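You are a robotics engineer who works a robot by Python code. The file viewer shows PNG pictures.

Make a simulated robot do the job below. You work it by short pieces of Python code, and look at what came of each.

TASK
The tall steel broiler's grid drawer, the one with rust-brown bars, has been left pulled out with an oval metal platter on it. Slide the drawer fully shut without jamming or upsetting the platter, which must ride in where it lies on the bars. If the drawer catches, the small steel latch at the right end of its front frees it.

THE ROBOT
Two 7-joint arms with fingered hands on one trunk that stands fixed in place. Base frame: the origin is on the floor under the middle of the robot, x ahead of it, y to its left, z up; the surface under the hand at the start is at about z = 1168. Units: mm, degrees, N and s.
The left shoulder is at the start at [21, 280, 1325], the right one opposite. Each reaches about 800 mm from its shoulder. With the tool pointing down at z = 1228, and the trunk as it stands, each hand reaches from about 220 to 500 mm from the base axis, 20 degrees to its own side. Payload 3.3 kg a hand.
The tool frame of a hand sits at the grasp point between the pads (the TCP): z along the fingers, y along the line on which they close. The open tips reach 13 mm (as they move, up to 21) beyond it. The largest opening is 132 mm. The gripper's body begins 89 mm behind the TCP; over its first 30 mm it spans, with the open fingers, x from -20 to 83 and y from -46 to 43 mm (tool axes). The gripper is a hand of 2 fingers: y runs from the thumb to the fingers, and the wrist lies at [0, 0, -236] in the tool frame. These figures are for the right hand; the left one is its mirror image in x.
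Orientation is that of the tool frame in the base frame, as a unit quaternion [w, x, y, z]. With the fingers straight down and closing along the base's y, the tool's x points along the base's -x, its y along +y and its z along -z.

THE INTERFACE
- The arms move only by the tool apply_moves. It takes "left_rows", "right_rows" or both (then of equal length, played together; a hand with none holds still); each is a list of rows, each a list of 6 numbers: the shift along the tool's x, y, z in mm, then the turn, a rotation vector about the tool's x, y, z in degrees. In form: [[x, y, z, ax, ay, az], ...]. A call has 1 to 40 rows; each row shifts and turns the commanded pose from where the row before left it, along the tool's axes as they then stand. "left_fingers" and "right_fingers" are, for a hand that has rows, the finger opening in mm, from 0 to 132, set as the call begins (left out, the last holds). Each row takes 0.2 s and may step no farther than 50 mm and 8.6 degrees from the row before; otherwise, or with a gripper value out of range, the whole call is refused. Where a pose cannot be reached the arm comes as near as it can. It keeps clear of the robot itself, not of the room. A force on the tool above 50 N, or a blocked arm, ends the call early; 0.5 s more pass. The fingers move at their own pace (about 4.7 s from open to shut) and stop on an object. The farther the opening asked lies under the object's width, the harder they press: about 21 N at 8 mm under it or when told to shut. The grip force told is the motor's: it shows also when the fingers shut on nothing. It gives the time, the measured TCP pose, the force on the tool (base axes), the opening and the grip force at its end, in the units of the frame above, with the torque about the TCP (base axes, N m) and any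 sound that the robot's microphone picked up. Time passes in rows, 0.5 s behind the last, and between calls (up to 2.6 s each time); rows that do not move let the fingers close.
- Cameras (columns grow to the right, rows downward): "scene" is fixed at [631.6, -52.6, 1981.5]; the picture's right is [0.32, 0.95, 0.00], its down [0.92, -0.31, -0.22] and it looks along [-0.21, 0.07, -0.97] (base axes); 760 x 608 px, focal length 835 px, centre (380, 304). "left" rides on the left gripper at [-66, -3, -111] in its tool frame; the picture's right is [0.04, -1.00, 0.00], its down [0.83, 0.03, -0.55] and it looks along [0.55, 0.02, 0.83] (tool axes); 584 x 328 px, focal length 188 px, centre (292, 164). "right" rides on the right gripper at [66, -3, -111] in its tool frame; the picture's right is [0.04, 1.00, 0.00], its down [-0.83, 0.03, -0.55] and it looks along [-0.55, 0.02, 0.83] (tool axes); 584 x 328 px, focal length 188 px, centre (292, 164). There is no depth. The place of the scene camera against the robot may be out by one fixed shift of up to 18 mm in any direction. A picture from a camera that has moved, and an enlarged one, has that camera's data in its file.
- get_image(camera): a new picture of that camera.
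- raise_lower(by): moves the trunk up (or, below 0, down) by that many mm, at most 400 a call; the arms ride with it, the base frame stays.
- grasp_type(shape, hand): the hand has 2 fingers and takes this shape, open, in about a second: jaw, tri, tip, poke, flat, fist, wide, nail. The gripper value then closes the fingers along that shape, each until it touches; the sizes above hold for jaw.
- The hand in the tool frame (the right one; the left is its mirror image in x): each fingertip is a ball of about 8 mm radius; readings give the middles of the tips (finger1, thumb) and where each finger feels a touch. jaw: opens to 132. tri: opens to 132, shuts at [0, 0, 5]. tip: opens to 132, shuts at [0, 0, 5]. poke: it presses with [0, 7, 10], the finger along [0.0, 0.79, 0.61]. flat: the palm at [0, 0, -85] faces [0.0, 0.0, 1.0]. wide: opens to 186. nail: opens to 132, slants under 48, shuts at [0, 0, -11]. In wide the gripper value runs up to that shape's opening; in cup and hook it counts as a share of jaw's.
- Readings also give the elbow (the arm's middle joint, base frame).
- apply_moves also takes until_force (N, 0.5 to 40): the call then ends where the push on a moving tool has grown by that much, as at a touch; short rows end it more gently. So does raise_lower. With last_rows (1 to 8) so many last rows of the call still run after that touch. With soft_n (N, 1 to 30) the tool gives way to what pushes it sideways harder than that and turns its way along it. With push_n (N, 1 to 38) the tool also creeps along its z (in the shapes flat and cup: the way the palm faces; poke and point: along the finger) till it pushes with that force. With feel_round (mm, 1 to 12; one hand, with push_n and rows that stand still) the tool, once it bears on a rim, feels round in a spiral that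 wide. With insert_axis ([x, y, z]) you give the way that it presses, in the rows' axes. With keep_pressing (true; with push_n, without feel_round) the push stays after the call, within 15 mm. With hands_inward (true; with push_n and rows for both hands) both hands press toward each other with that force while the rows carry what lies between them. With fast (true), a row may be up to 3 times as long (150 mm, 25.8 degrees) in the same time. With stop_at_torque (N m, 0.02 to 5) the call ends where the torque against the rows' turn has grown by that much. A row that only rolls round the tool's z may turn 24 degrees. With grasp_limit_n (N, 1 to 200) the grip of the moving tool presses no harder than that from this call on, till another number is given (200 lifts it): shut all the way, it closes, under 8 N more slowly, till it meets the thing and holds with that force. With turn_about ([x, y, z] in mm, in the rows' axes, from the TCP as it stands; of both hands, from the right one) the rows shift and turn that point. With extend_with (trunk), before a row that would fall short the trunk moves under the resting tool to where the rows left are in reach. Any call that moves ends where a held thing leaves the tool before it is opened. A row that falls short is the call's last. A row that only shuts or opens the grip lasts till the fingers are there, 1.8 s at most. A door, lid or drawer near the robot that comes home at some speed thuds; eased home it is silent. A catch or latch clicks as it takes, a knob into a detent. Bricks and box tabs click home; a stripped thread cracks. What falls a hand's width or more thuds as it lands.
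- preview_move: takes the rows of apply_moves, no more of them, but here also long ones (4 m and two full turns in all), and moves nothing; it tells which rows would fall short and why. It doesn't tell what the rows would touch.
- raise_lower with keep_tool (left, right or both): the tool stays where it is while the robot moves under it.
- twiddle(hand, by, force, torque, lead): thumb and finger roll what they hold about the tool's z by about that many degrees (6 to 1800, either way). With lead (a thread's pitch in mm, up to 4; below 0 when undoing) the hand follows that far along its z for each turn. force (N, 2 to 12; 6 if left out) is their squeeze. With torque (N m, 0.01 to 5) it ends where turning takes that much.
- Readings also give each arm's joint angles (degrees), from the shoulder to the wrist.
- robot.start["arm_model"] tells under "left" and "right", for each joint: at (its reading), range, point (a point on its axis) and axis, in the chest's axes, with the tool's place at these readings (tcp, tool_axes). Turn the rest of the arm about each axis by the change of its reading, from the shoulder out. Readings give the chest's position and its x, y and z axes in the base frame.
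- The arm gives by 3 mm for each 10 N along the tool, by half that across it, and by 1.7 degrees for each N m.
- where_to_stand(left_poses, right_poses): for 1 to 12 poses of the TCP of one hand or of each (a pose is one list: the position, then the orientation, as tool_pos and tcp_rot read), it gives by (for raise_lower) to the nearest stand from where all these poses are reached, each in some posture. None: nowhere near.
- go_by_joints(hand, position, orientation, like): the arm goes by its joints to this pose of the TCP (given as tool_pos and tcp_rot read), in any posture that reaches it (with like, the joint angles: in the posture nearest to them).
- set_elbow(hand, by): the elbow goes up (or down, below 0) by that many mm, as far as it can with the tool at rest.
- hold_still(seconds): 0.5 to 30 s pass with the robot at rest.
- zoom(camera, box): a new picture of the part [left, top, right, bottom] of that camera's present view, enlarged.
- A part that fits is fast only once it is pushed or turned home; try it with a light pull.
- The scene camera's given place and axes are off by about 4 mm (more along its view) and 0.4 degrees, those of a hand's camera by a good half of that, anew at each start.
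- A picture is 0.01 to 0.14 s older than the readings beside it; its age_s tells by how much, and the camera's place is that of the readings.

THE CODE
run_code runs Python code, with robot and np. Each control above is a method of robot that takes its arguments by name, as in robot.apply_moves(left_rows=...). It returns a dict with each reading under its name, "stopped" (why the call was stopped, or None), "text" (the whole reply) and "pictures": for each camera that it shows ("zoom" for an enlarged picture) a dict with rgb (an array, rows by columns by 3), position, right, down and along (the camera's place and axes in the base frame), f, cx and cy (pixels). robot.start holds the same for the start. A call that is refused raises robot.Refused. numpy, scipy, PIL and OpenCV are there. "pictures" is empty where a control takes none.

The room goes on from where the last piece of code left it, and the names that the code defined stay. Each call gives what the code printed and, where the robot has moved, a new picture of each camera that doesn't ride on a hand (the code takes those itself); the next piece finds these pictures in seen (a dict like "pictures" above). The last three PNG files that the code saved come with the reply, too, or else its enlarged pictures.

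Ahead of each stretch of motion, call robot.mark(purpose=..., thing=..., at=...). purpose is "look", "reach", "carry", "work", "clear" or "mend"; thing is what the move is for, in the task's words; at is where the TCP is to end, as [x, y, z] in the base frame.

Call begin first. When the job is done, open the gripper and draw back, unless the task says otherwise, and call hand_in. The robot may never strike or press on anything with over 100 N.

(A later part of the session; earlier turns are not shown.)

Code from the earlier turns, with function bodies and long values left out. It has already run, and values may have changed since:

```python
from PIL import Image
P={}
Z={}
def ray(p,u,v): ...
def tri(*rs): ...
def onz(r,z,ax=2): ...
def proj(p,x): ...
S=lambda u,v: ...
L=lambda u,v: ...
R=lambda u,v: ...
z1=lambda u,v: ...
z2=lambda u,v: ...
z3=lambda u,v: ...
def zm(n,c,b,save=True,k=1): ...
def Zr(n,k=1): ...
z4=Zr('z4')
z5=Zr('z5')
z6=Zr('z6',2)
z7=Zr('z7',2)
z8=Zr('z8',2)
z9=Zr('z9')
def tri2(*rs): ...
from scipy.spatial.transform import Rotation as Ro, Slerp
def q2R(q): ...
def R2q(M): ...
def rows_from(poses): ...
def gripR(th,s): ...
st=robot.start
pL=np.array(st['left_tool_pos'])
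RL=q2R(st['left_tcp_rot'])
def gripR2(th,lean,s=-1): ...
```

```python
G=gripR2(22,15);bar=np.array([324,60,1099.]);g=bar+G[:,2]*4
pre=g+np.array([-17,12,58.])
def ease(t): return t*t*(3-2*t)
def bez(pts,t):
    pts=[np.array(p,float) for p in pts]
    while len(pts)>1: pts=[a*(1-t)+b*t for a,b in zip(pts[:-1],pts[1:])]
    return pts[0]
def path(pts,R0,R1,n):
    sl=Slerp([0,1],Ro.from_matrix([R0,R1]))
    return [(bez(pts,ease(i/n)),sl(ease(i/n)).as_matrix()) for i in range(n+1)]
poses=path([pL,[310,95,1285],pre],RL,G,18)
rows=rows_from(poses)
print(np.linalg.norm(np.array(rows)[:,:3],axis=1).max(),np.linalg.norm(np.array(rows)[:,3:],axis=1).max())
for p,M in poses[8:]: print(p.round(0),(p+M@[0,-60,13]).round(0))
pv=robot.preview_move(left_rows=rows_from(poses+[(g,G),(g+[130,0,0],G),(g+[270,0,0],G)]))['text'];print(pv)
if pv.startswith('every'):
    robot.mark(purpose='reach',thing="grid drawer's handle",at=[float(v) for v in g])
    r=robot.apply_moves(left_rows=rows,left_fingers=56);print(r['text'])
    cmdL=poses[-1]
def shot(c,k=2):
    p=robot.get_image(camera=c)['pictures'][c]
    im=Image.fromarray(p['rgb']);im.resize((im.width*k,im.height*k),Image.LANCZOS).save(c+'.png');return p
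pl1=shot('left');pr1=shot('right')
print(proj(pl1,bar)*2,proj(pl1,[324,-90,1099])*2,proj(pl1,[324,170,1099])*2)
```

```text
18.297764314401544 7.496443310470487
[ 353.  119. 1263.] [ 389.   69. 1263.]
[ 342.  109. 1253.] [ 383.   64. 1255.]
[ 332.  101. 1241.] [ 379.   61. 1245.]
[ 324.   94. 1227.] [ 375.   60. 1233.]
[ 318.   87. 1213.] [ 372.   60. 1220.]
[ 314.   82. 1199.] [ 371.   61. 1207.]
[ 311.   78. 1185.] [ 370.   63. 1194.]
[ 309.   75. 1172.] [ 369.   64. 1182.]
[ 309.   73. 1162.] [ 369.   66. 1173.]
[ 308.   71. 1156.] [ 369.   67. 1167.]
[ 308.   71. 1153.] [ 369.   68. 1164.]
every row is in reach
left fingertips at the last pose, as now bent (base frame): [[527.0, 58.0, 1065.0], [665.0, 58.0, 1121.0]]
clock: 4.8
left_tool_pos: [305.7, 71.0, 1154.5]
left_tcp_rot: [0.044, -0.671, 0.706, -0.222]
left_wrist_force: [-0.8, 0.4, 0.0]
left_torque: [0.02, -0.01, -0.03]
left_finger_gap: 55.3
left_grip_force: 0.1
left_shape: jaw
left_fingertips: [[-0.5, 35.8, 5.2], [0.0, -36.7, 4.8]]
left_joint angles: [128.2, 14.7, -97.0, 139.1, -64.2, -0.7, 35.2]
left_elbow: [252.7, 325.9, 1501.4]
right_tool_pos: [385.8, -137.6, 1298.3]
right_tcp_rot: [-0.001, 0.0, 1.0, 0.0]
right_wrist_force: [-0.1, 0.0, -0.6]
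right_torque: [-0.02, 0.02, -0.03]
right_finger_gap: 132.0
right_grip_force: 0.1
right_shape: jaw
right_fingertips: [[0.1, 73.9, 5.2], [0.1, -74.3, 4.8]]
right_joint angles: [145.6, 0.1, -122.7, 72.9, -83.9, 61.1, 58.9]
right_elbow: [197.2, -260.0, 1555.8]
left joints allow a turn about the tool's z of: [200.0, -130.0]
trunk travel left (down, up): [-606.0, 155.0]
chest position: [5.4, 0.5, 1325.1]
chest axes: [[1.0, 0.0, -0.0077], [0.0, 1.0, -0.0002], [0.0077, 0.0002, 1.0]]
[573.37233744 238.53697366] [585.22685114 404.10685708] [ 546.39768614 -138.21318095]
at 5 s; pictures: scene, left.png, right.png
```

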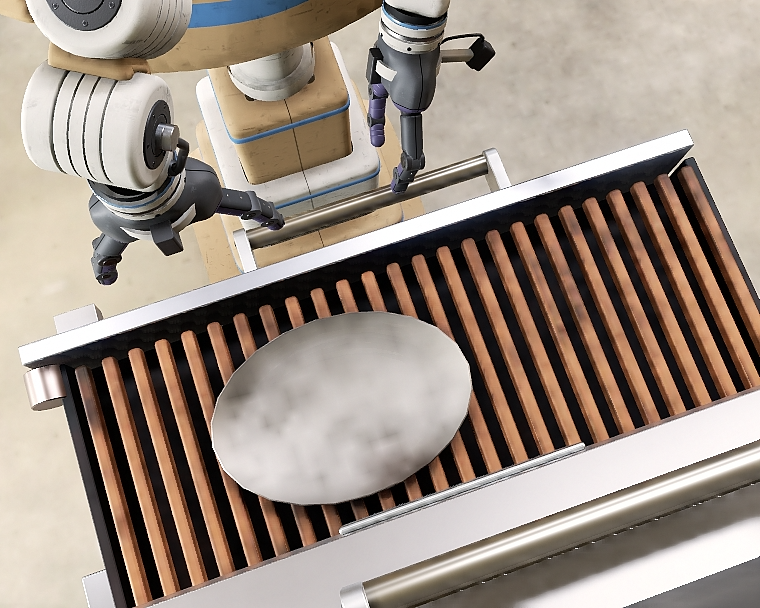

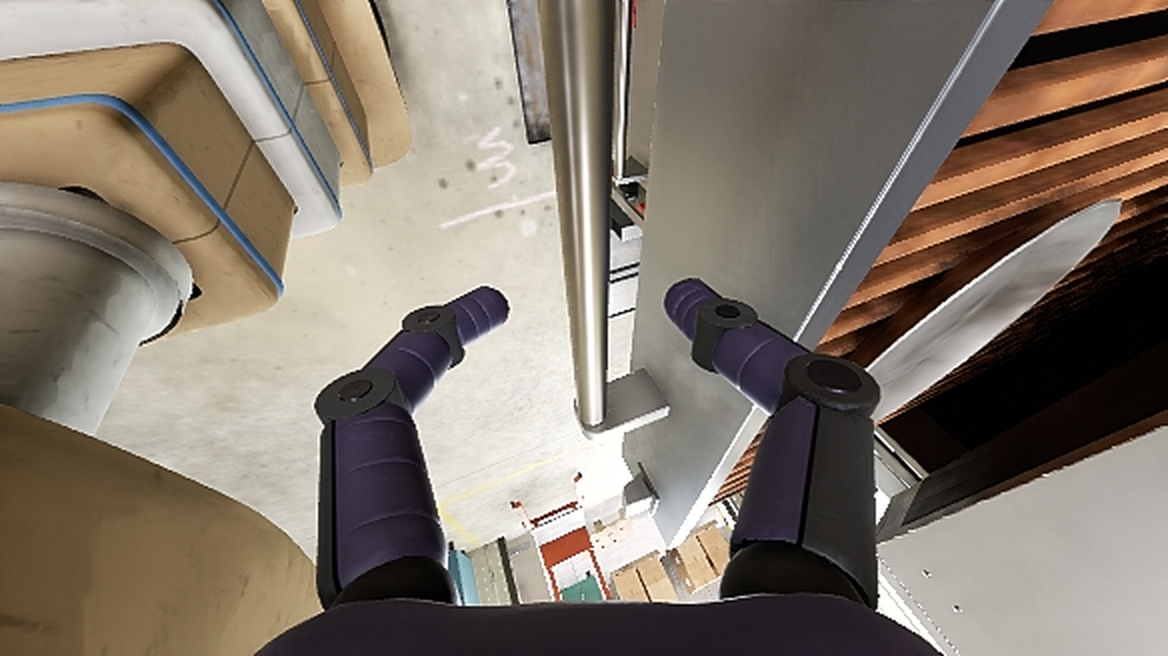

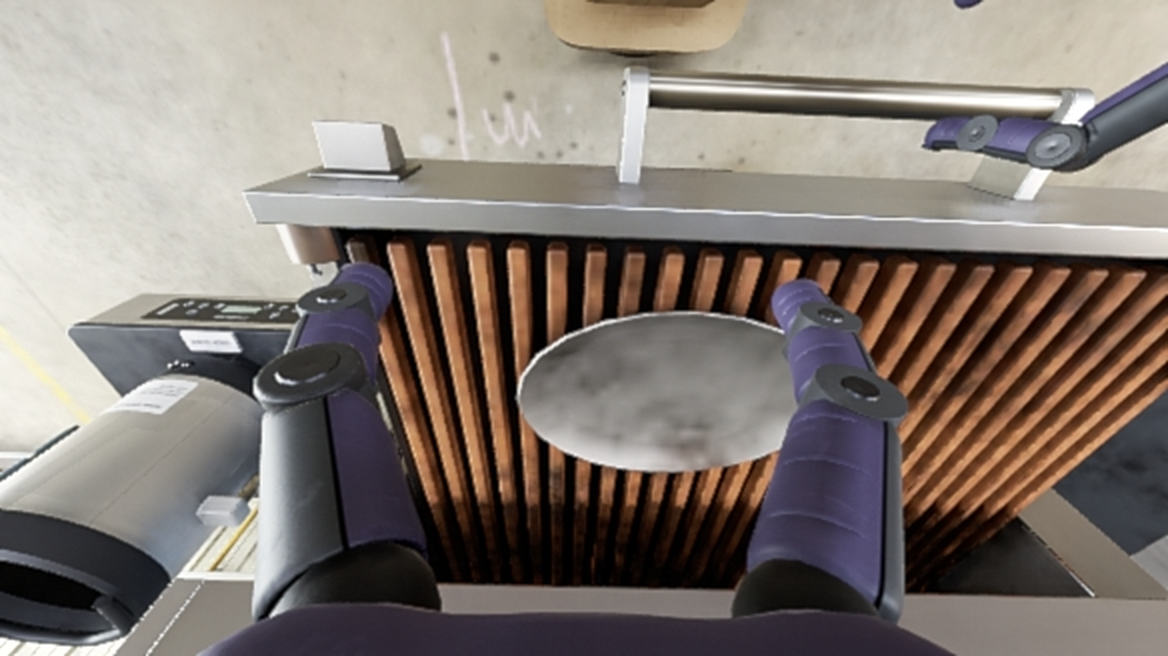

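```python
L1=lambda u,v:ray(pl1,u/2,v/2)
print(pl1['position'])
print(tri2(L1(585,238),z6(140,326)),tri2(L1(585,238),z6(140,326),z3(480,109),z5(310,230)))
print('panel edge',tri2(L1(880,200),z6(300,278)),tri2(L1(880,200),z3(460,233)))
rr=robot.get_image(camera='left');print(rr['text'])
p=np.array(r['left_tool_pos']);M=q2R(r['left_tcp_rot'])
for t in r['left_fingertips']: print(proj(pl1,p+M@t)*2, proj(pr1,p+M@t)*2, proj(P['scene'],p+M@t))
a=L1(561,238)[1];b=L1(609,238)[1]
a=a[[0,2]]/np.linalg.norm(a[[0,2]]);b=b[[0,2]]/np.linalg.norm(b[[0,2]]);print('dia',np.arccos(a@b)*np.linalg.norm(pl1['position'][[0,2]]-[326,1100]))
zm('za','left',[220,110,380,230],k=2);zm('zb','left',[280,210,380,290],k=2)
for t in r['left_fingertips']: print(proj(Z['za'],p+M@t)*2)
```

```text
[ 275.8  162.8 1238.1]
(array([ 327.2, 1105.7]), array([ 0., -0.])) (array([ 325.8, 1104.9]), array([ 1.6,  0.8, -2.7,  0.4]))
panel edge (array([ 384.4, 1181.4]), array([ 0., -0.])) (array([ 383.7, 1181.7]), array([0., 0.]))
taken
[479.5453523 307.0230436] [969.40993141  -3.11911884] [381.61174617 139.13407931]
[686.77563107 301.34162796] [939.55142649 139.33859554] [402.0066668  185.20568602]
dia 22.167783197835863
[254.69802988 237.86447198]
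[821.11277696 222.33567173]
at 5 s; pictures: za.png, zb.png
```

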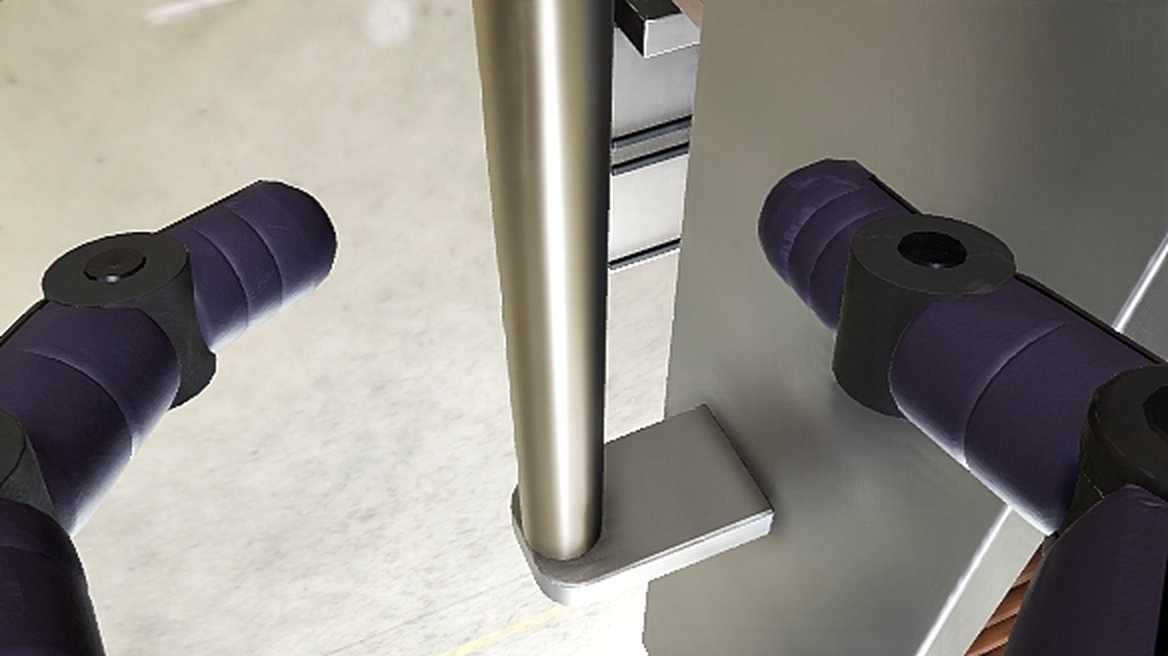

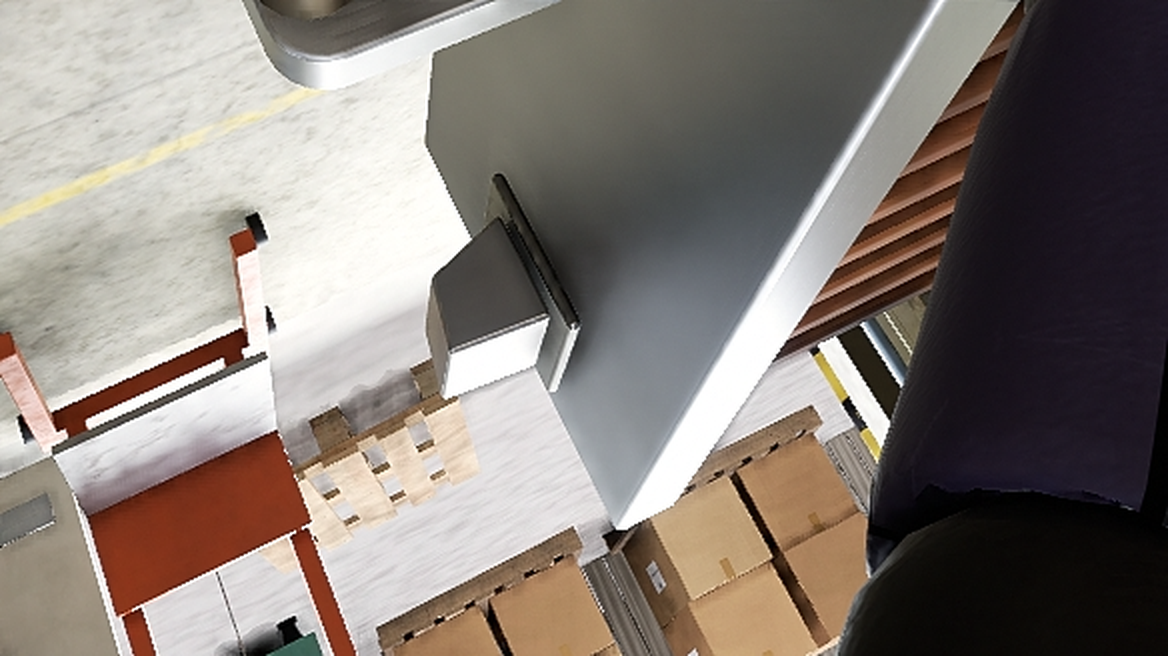

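```python
bar=np.array([326.5,60,1103.]);g=bar+G[:,2]*2
poses=path([cmdL[0],g],G,G,7)
robot.mark(purpose='reach',thing="grid drawer's handle",at=[float(v) for v in g])
r=robot.apply_moves(left_rows=rows_from(poses));cmdL=poses[-1]
def brief(r,h='left'):
    print('\n'.join(l for l in r['text'].split('\n') if not l.startswith(('chest','trunk')) and (h=='both' or not l.startswith('right_' if h=='left' else 'left_'))))
brief(r)
if not r['stopped'] and np.linalg.norm(r['left_wrist_force'])<4:
    r=robot.apply_moves(left_rows=[[0]*6],left_fingers=10);brief(r)
pl2=shot('left');pr2=shot('right')
```

```text
clock: 6.4
left_tool_pos: [326.0, 59.9, 1103.6]
left_tcp_rot: [0.044, -0.672, 0.705, -0.223]
left_wrist_force: [0.2, 0.1, 0.3]
left_torque: [-0.04, 0.01, 0.04]
left_finger_gap: 55.3
left_grip_force: 0.0
left_shape: jaw
left_fingertips: [[-0.5, 35.8, 5.2], [0.0, -36.7, 4.8]]
left_joint angles: [118.9, 10.7, -103.3, 134.0, -64.0, -11.4, 30.5]
left_elbow: [279.7, 307.4, 1455.3]
left joints allow a turn about the tool's z of: [200.0, -140.0]
clock: 7.7
left_tool_pos: [328.0, 58.3, 1102.9]
left_tcp_rot: [0.044, -0.672, 0.705, -0.223]
left_wrist_force: [4.1, 0.0, -1.1]
left_mean force: [1.43, -0.2, 0.08]
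left_torque: [0.0, -0.04, 0.0]
left_finger_gap: 20.2
left_grip_force: 21.1
left_shape: jaw
left_fingertips: [[0.0, 15.5, 3.7], [0.0, -17.5, 4.6]]
left_touch: [[-0.1, 9.9, 3.8], [-0.4, -11.7, 2.8]]
left_joint angles: [118.8, 10.6, -103.4, 134.1, -64.0, -11.7, 30.6]
left_elbow: [279.7, 307.4, 1455.3]
left joints allow a turn about the tool's z of: [200.0, -140.0]
at 8 s; pictures: scene, left.png, right.png
```

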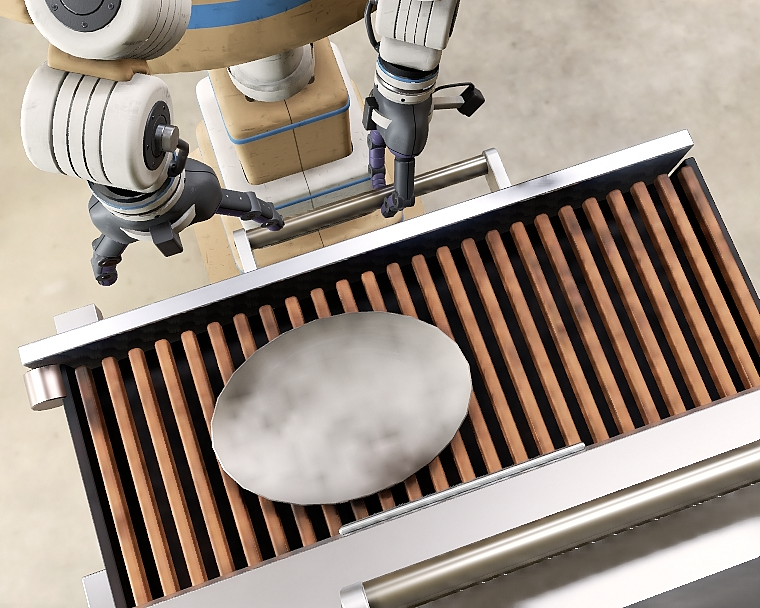

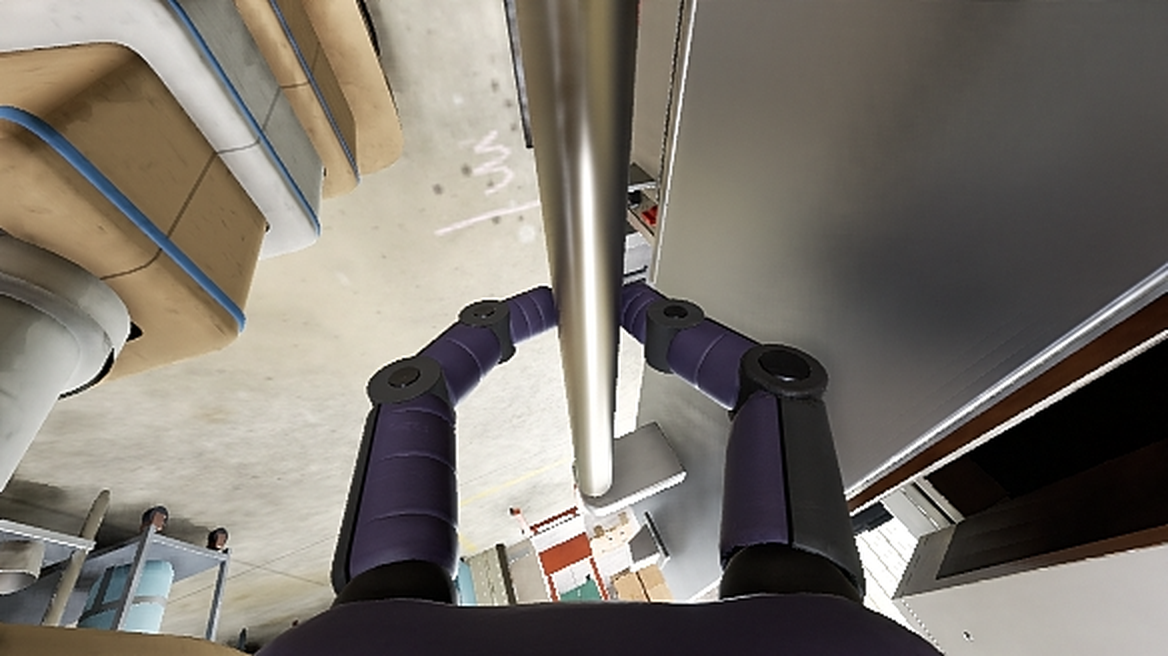

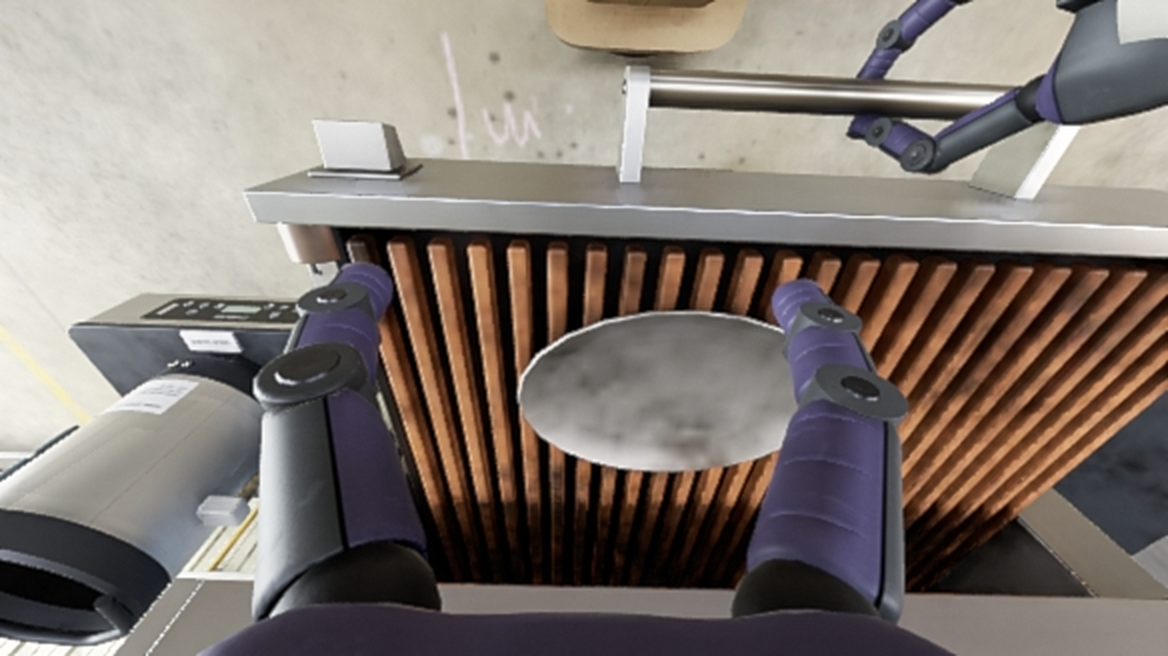

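```python
def xrows(steps,M): return [[float(v) for v in M.T@np.array([s,0,0.])]+[0,0,0] for s in steps]
steps=[2,3]+[5]*29
print(robot.preview_move(left_rows=xrows([15]*18,G))['text'])
robot.mark(purpose='work',thing='grid drawer',at=[577,59,1102])
r=robot.apply_moves(left_rows=xrows(steps,G),until_force=22);brief(r)
pl3=shot('left');pr3=shot('right')
```

```text
every row is in reach
left fingertips at the last pose, as now bent (base frame): [[583.0, 60.0, 1094.0], [613.0, 60.0, 1106.0]]
clock: 12.6
left_tool_pos: [412.1, 58.7, 1092.5]
left_tcp_rot: [0.043, -0.669, 0.709, -0.22]
left_wrist_force: [-8.0, 0.1, -3.6]
left_torque: [0.02, -0.19, 0.03]
left_finger_gap: 14.3
left_grip_force: 15.9
left_shape: jaw
left_fingertips: [[0.1, 13.6, 3.2], [-0.3, -1.4, -2.5]]
left_touch: [[0.2, 17.7, -7.2], -]
left_joint angles: [113.2, 14.5, -107.9, 113.6, -58.6, -7.7, 5.8]
left_elbow: [291.6, 328.0, 1430.7]
left joints allow a turn about the tool's z of: [190.0, -170.0]
stopped in row 20 (left hand): the held thing left the tool; the commanded pose is now the measured one
at 13 s; pictures: scene, left.png, right.png
```

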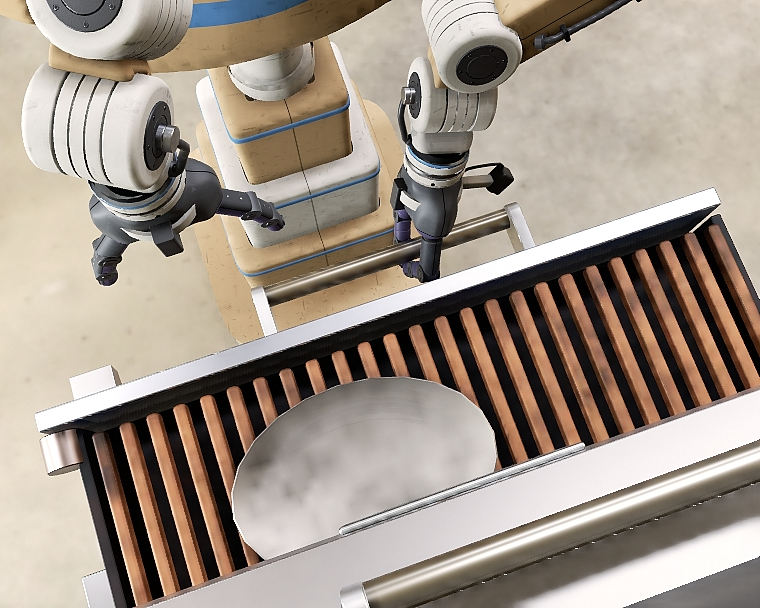

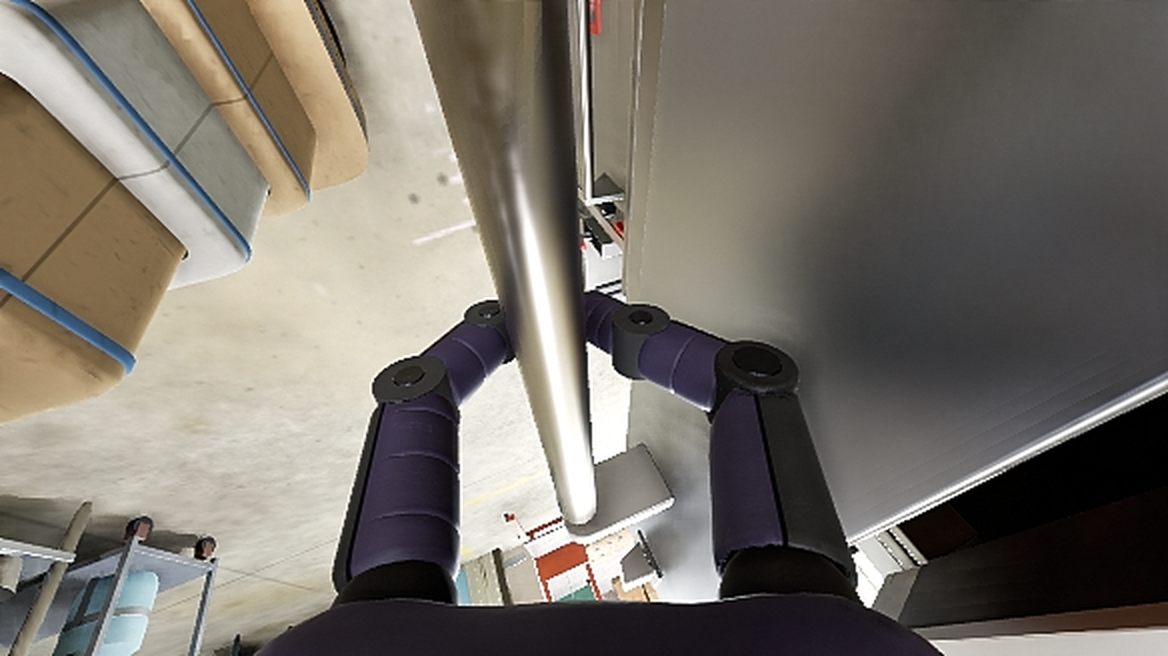

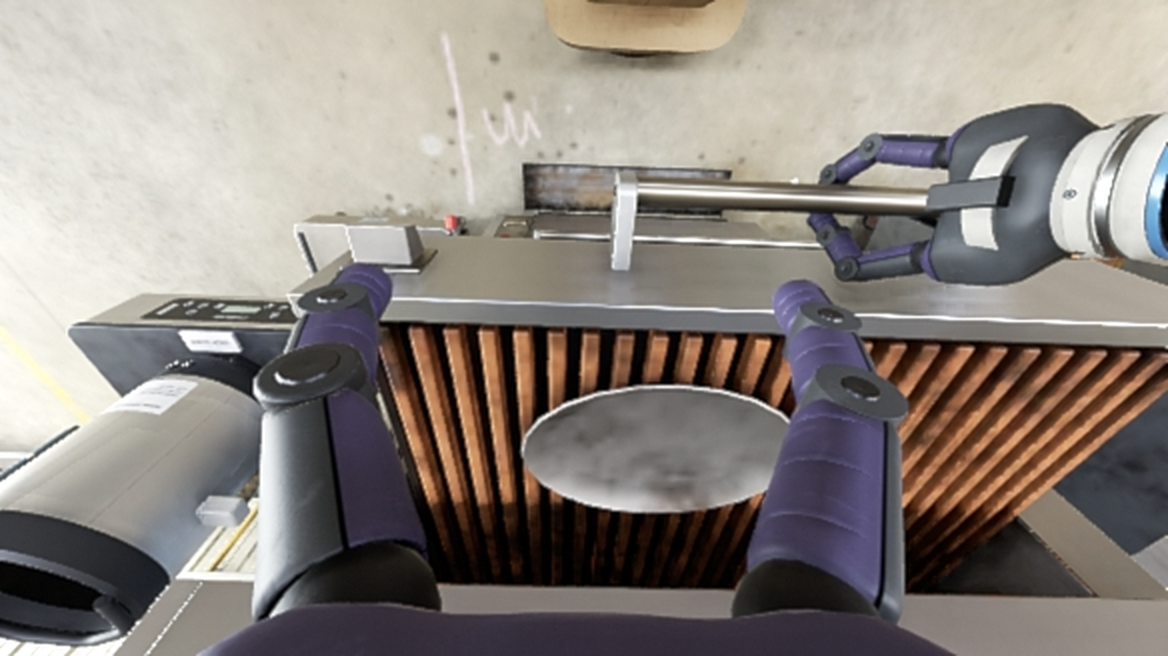

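```python
zm('zc','scene',[0,340,160,500]);zm('zd','scene',[200,340,520,596]);zm('ze','left',[280,210,380,310],k=2)
print(r['text'])
```

```text
clock: 12.6
left_tool_pos: [412.1, 58.7, 1092.5]
left_tcp_rot: [0.043, -0.669, 0.709, -0.22]
left_wrist_force: [-8.0, 0.1, -3.6]
left_torque: [0.02, -0.19, 0.03]
left_finger_gap: 14.3
left_grip_force: 15.9
left_shape: jaw
left_fingertips: [[0.1, 13.6, 3.2], [-0.3, -1.4, -2.5]]
left_touch: [[0.2, 17.7, -7.2], -]
left_joint angles: [113.2, 14.5, -107.9, 113.6, -58.6, -7.7, 5.8]
left_elbow: [291.6, 328.0, 1430.7]
right_tool_pos: [386.3, -137.6, 1298.0]
right_tcp_rot: [-0.001, 0.0, 1.0, 0.0]
right_wrist_force: [-0.4, -0.3, -0.1]
right_torque: [0.01, 0.01, 0.0]
right_finger_gap: 132.0
right_grip_force: 0.0
right_shape: jaw
right_fingertips: [[0.1, 73.9, 5.2], [0.1, -74.3, 4.8]]
right_joint angles: [145.5, 0.0, -122.8, 72.8, -83.8, 61.1, 58.9]
right_elbow: [198.5, -258.7, 1554.0]
left joints allow a turn about the tool's z of: [190.0, -170.0]
trunk travel left (down, up): [-607.0, 154.0]
chest position: [5.3, 0.5, 1324.7]
chest axes: [[1.0, 0.0, -0.0076], [0.0, 1.0, -0.0002], [0.0076, 0.0002, 1.0]]
stopped in row 20 (left hand): the held thing left the tool; the commanded pose is now the measured one
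at 13 s; pictures: zc.png, zd.png, ze.png
```

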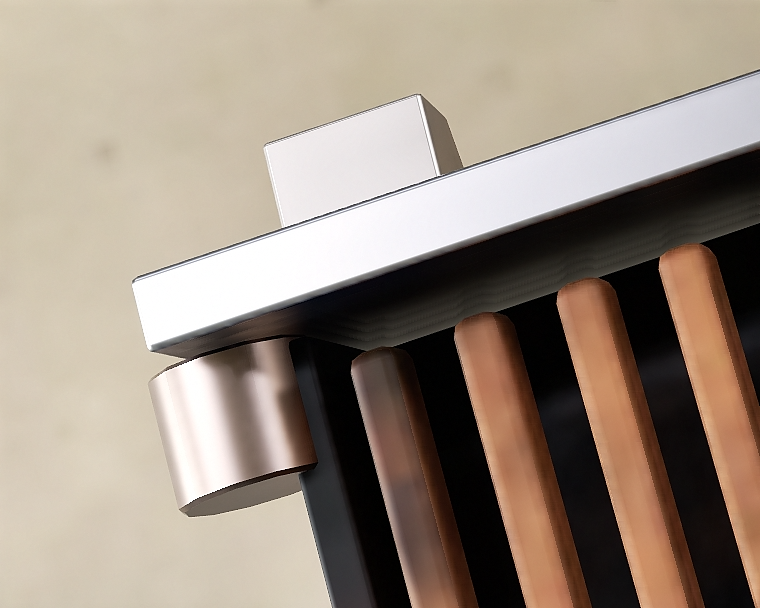

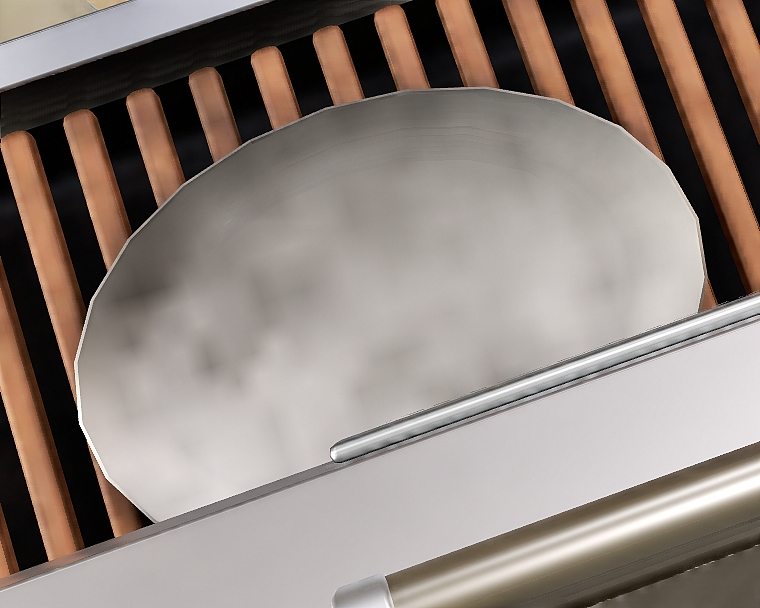

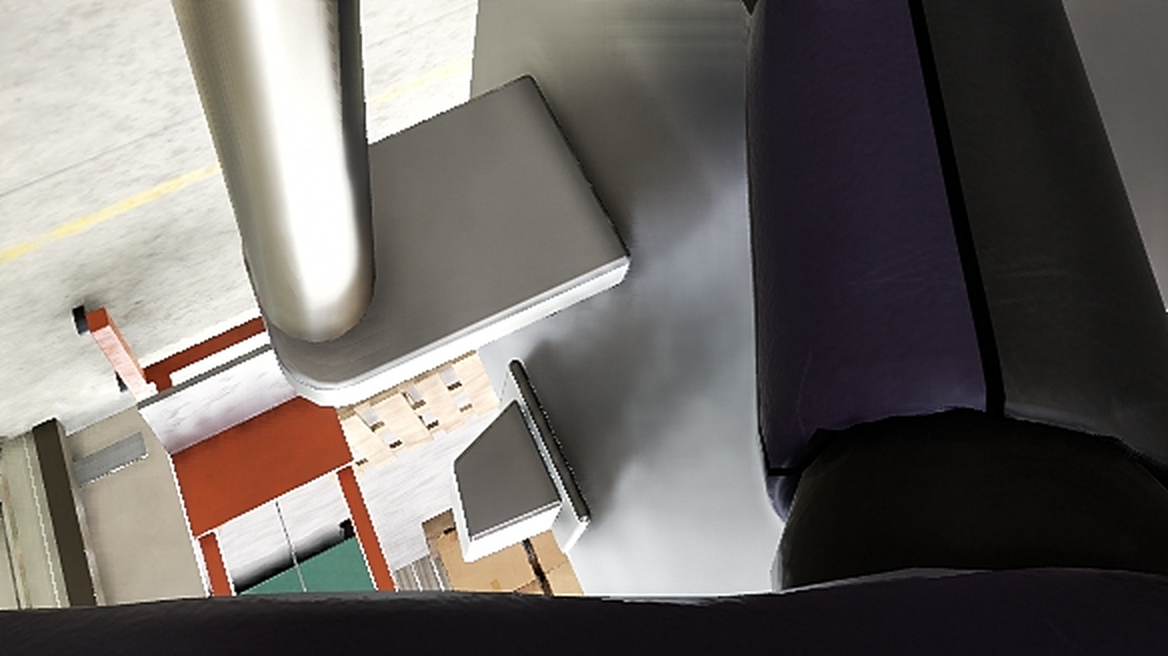

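```python
zc=Zr('zc');zd=Zr('zd')
print('corner',onz(z1(70,258),1179),onz(zc(132,281),1179))
print('platter vertex',onz(z9(365,302),1184),onz(zd(79,423),1184))
r=robot.apply_moves(left_rows=xrows([2,2,2,3,3,3,4,4]+[5]*12,q2R(r['left_tcp_rot'])),until_force=12);brief(r)
pl4=shot('left');pr4=shot('right');zm('zc2','scene',[0,340,160,500])
```

```text
corner [ 385.9 -341.2 1179. ] [ 453.6 -341.1 1179. ]
platter vertex [ 538.6 -188.2 1184. ] [ 607.3 -187.7 1184. ]
clock: 14.0
left_tool_pos: [416.7, 59.1, 1092.4]
left_tcp_rot: [0.043, -0.669, 0.708, -0.221]
left_wrist_force: [-5.4, -0.7, -3.2]
left_torque: [0.02, -0.1, 0.02]
left_finger_gap: 10.8
left_grip_force: 0.0
left_shape: jaw
left_fingertips: [[0.0, 17.1, 6.2], [-0.6, -13.9, 4.8]]
left_touch: [[0.7, 24.5, -7.2], -]
left_joint angles: [113.1, 14.6, -107.8, 112.7, -58.5, -7.3, 4.9]
left_elbow: [288.7, 328.7, 1427.8]
left joints allow a turn about the tool's z of: [190.0, -170.0]
stopped in row 3 (left hand): the held thing left the tool; the commanded pose is now the measured one
at 14 s; pictures: scene, left.png, right.png, zc2.png
```

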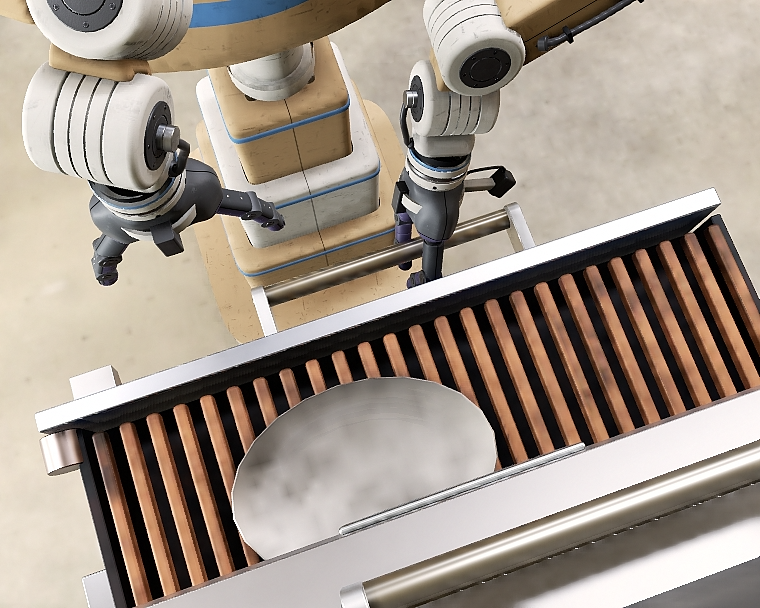

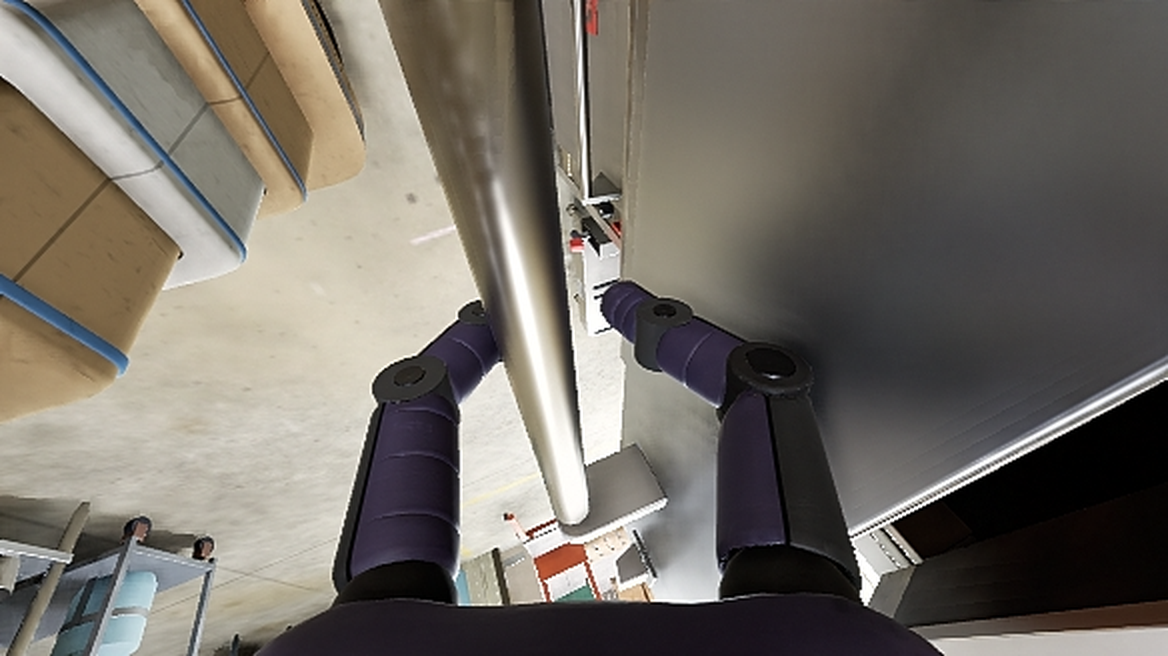

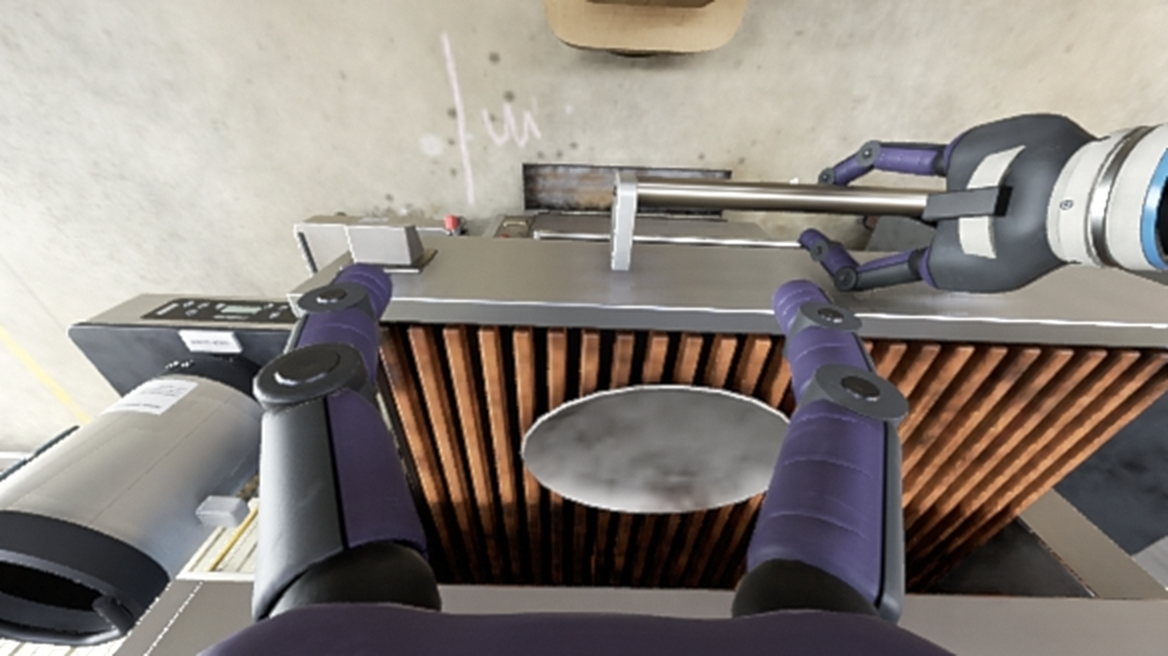

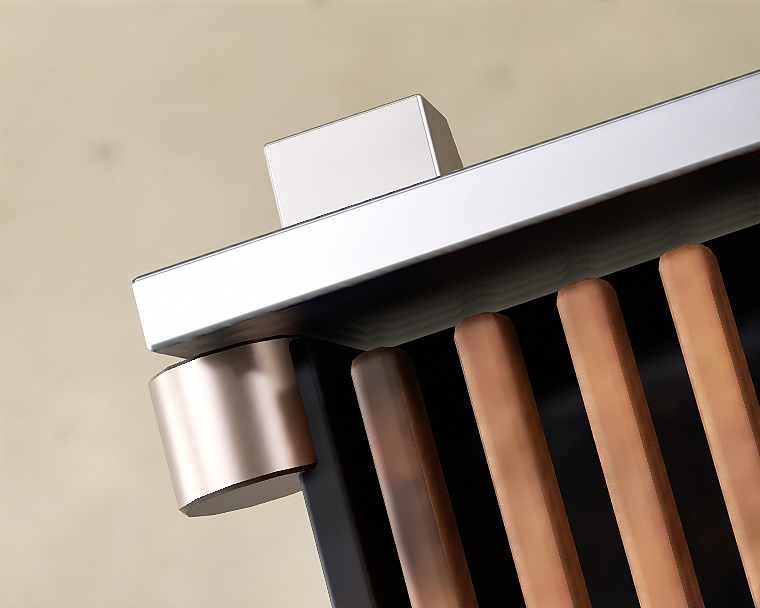

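```python
r=robot.apply_moves(left_rows=xrows([2,2,2,3,3,3,4,4]+[5]*10,q2R(r['left_tcp_rot'])),until_force=14);brief(r)
pl4=shot('left');pr4=shot('right');zm('zc2','scene',[0,340,160,500])
```

```text
clock: 18.1
left_tool_pos: [487.3, 59.2, 1091.8]
left_tcp_rot: [0.042, -0.668, 0.71, -0.219]
left_wrist_force: [-10.4, 0.1, -9.1]
left_torque: [-0.07, -0.26, 0.08]
left_finger_gap: 8.7
left_grip_force: 0.0
left_shape: jaw
left_fingertips: [[0.3, 13.5, 5.2], [-0.6, -13.9, 4.8]]
left_touch: [[1.3, 24.8, -13.9], -]
left_joint angles: [110.1, 12.2, -110.0, 92.9, -55.2, -0.3, -10.5]
left_elbow: [296.2, 316.9, 1415.4]
left joints allow a turn about the tool's z of: [180.0, -190.0]
at 18 s; pictures: scene, left.png, right.png, zc2.png
```

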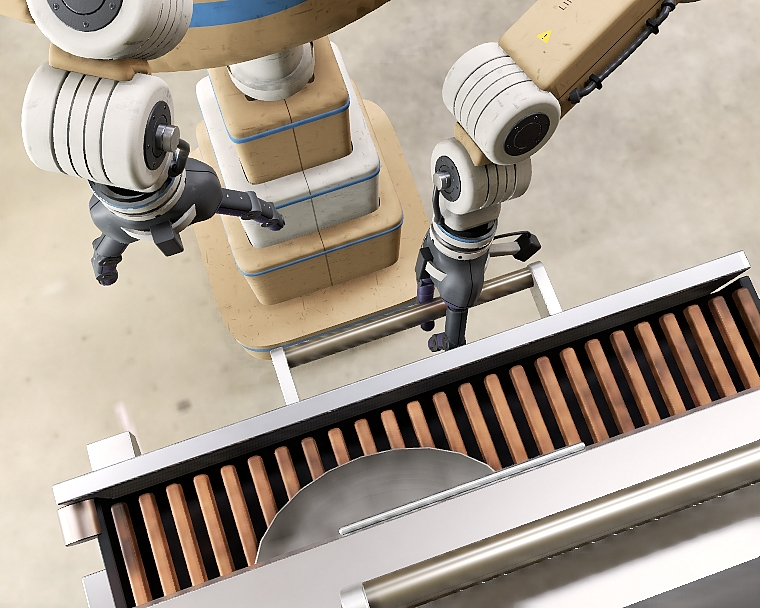

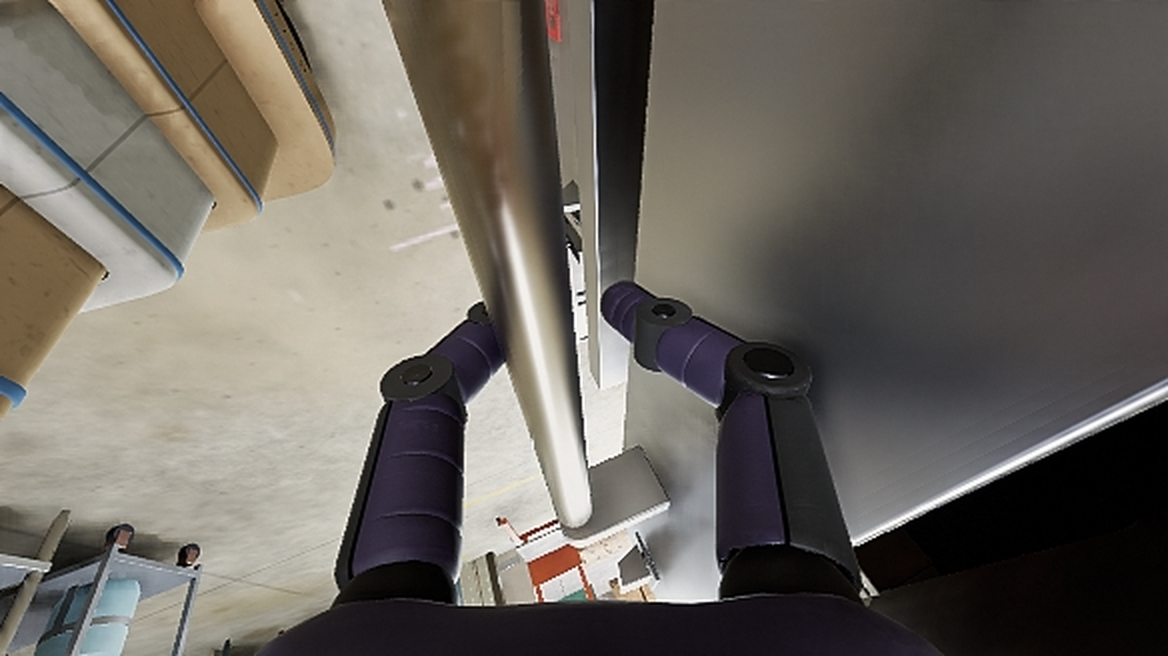

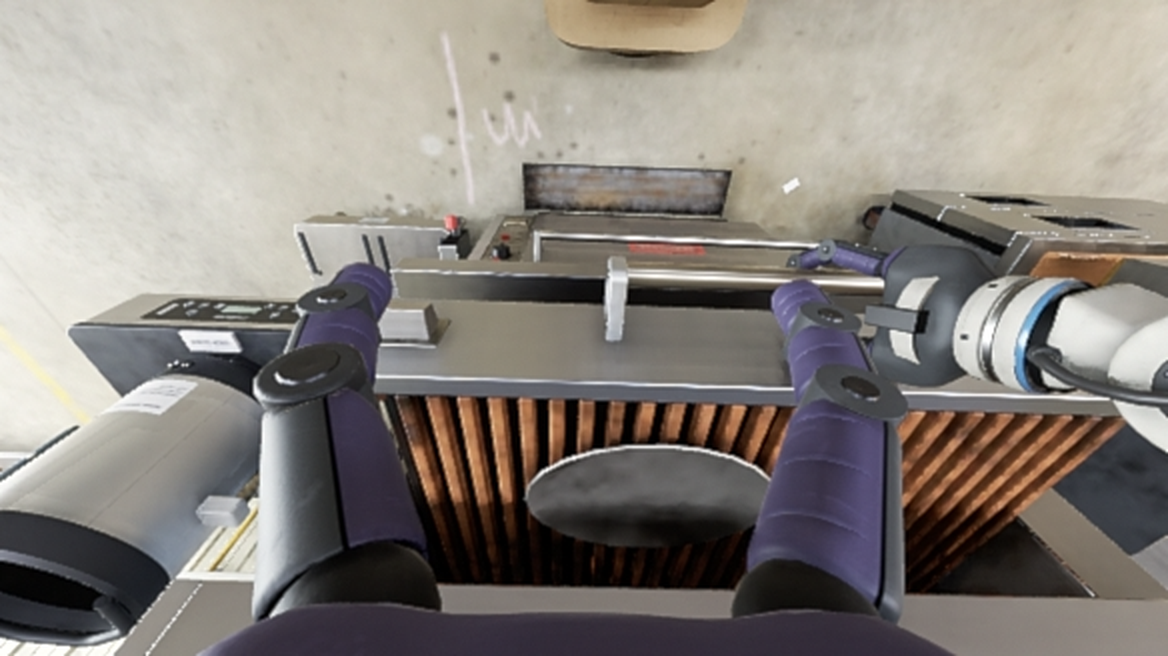

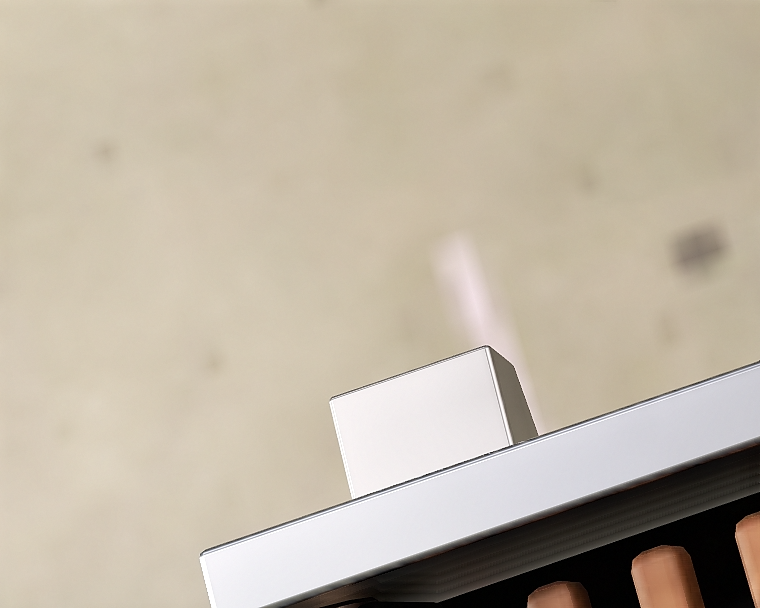

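```python
print('corner',onz(Zr('zc2')(200,556),1179))
steps=[3]+[5]*17+[4,3,3]+[2]*14
print(sum(steps))
r=robot.apply_moves(left_rows=xrows(steps,q2R([0.043,-0.669,0.708,-0.221])),until_force=10);brief(r)
pl5=shot('left');pr5=shot('right');zm('zc3','scene',[30,478,192,608])
```

```text
corner [ 525.1 -341.  1179. ]
126
clock: 25.5
left_tool_pos: [613.4, 58.9, 1090.8]
left_tcp_rot: [0.042, -0.669, 0.708, -0.22]
left_wrist_force: [-12.1, 1.9, -7.3]
left_torque: [0.0, -0.29, -0.02]
left_finger_gap: 10.4
left_grip_force: 0.1
left_shape: jaw
left_fingertips: [[0.3, 13.5, 5.2], [-0.6, -14.0, 5.2]]
left_touch: [[1.8, 26.0, -14.6], [-1.0, -53.5, -38.9]]
left_joint angles: [102.3, -8.6, -124.8, 34.2, -48.6, 29.6, -33.9]
left_elbow: [303.2, 214.5, 1370.9]
left joints allow a turn about the tool's z of: [160.0, -100.0]
at 25 s; pictures: scene, left.png, right.png, zc3.png
```

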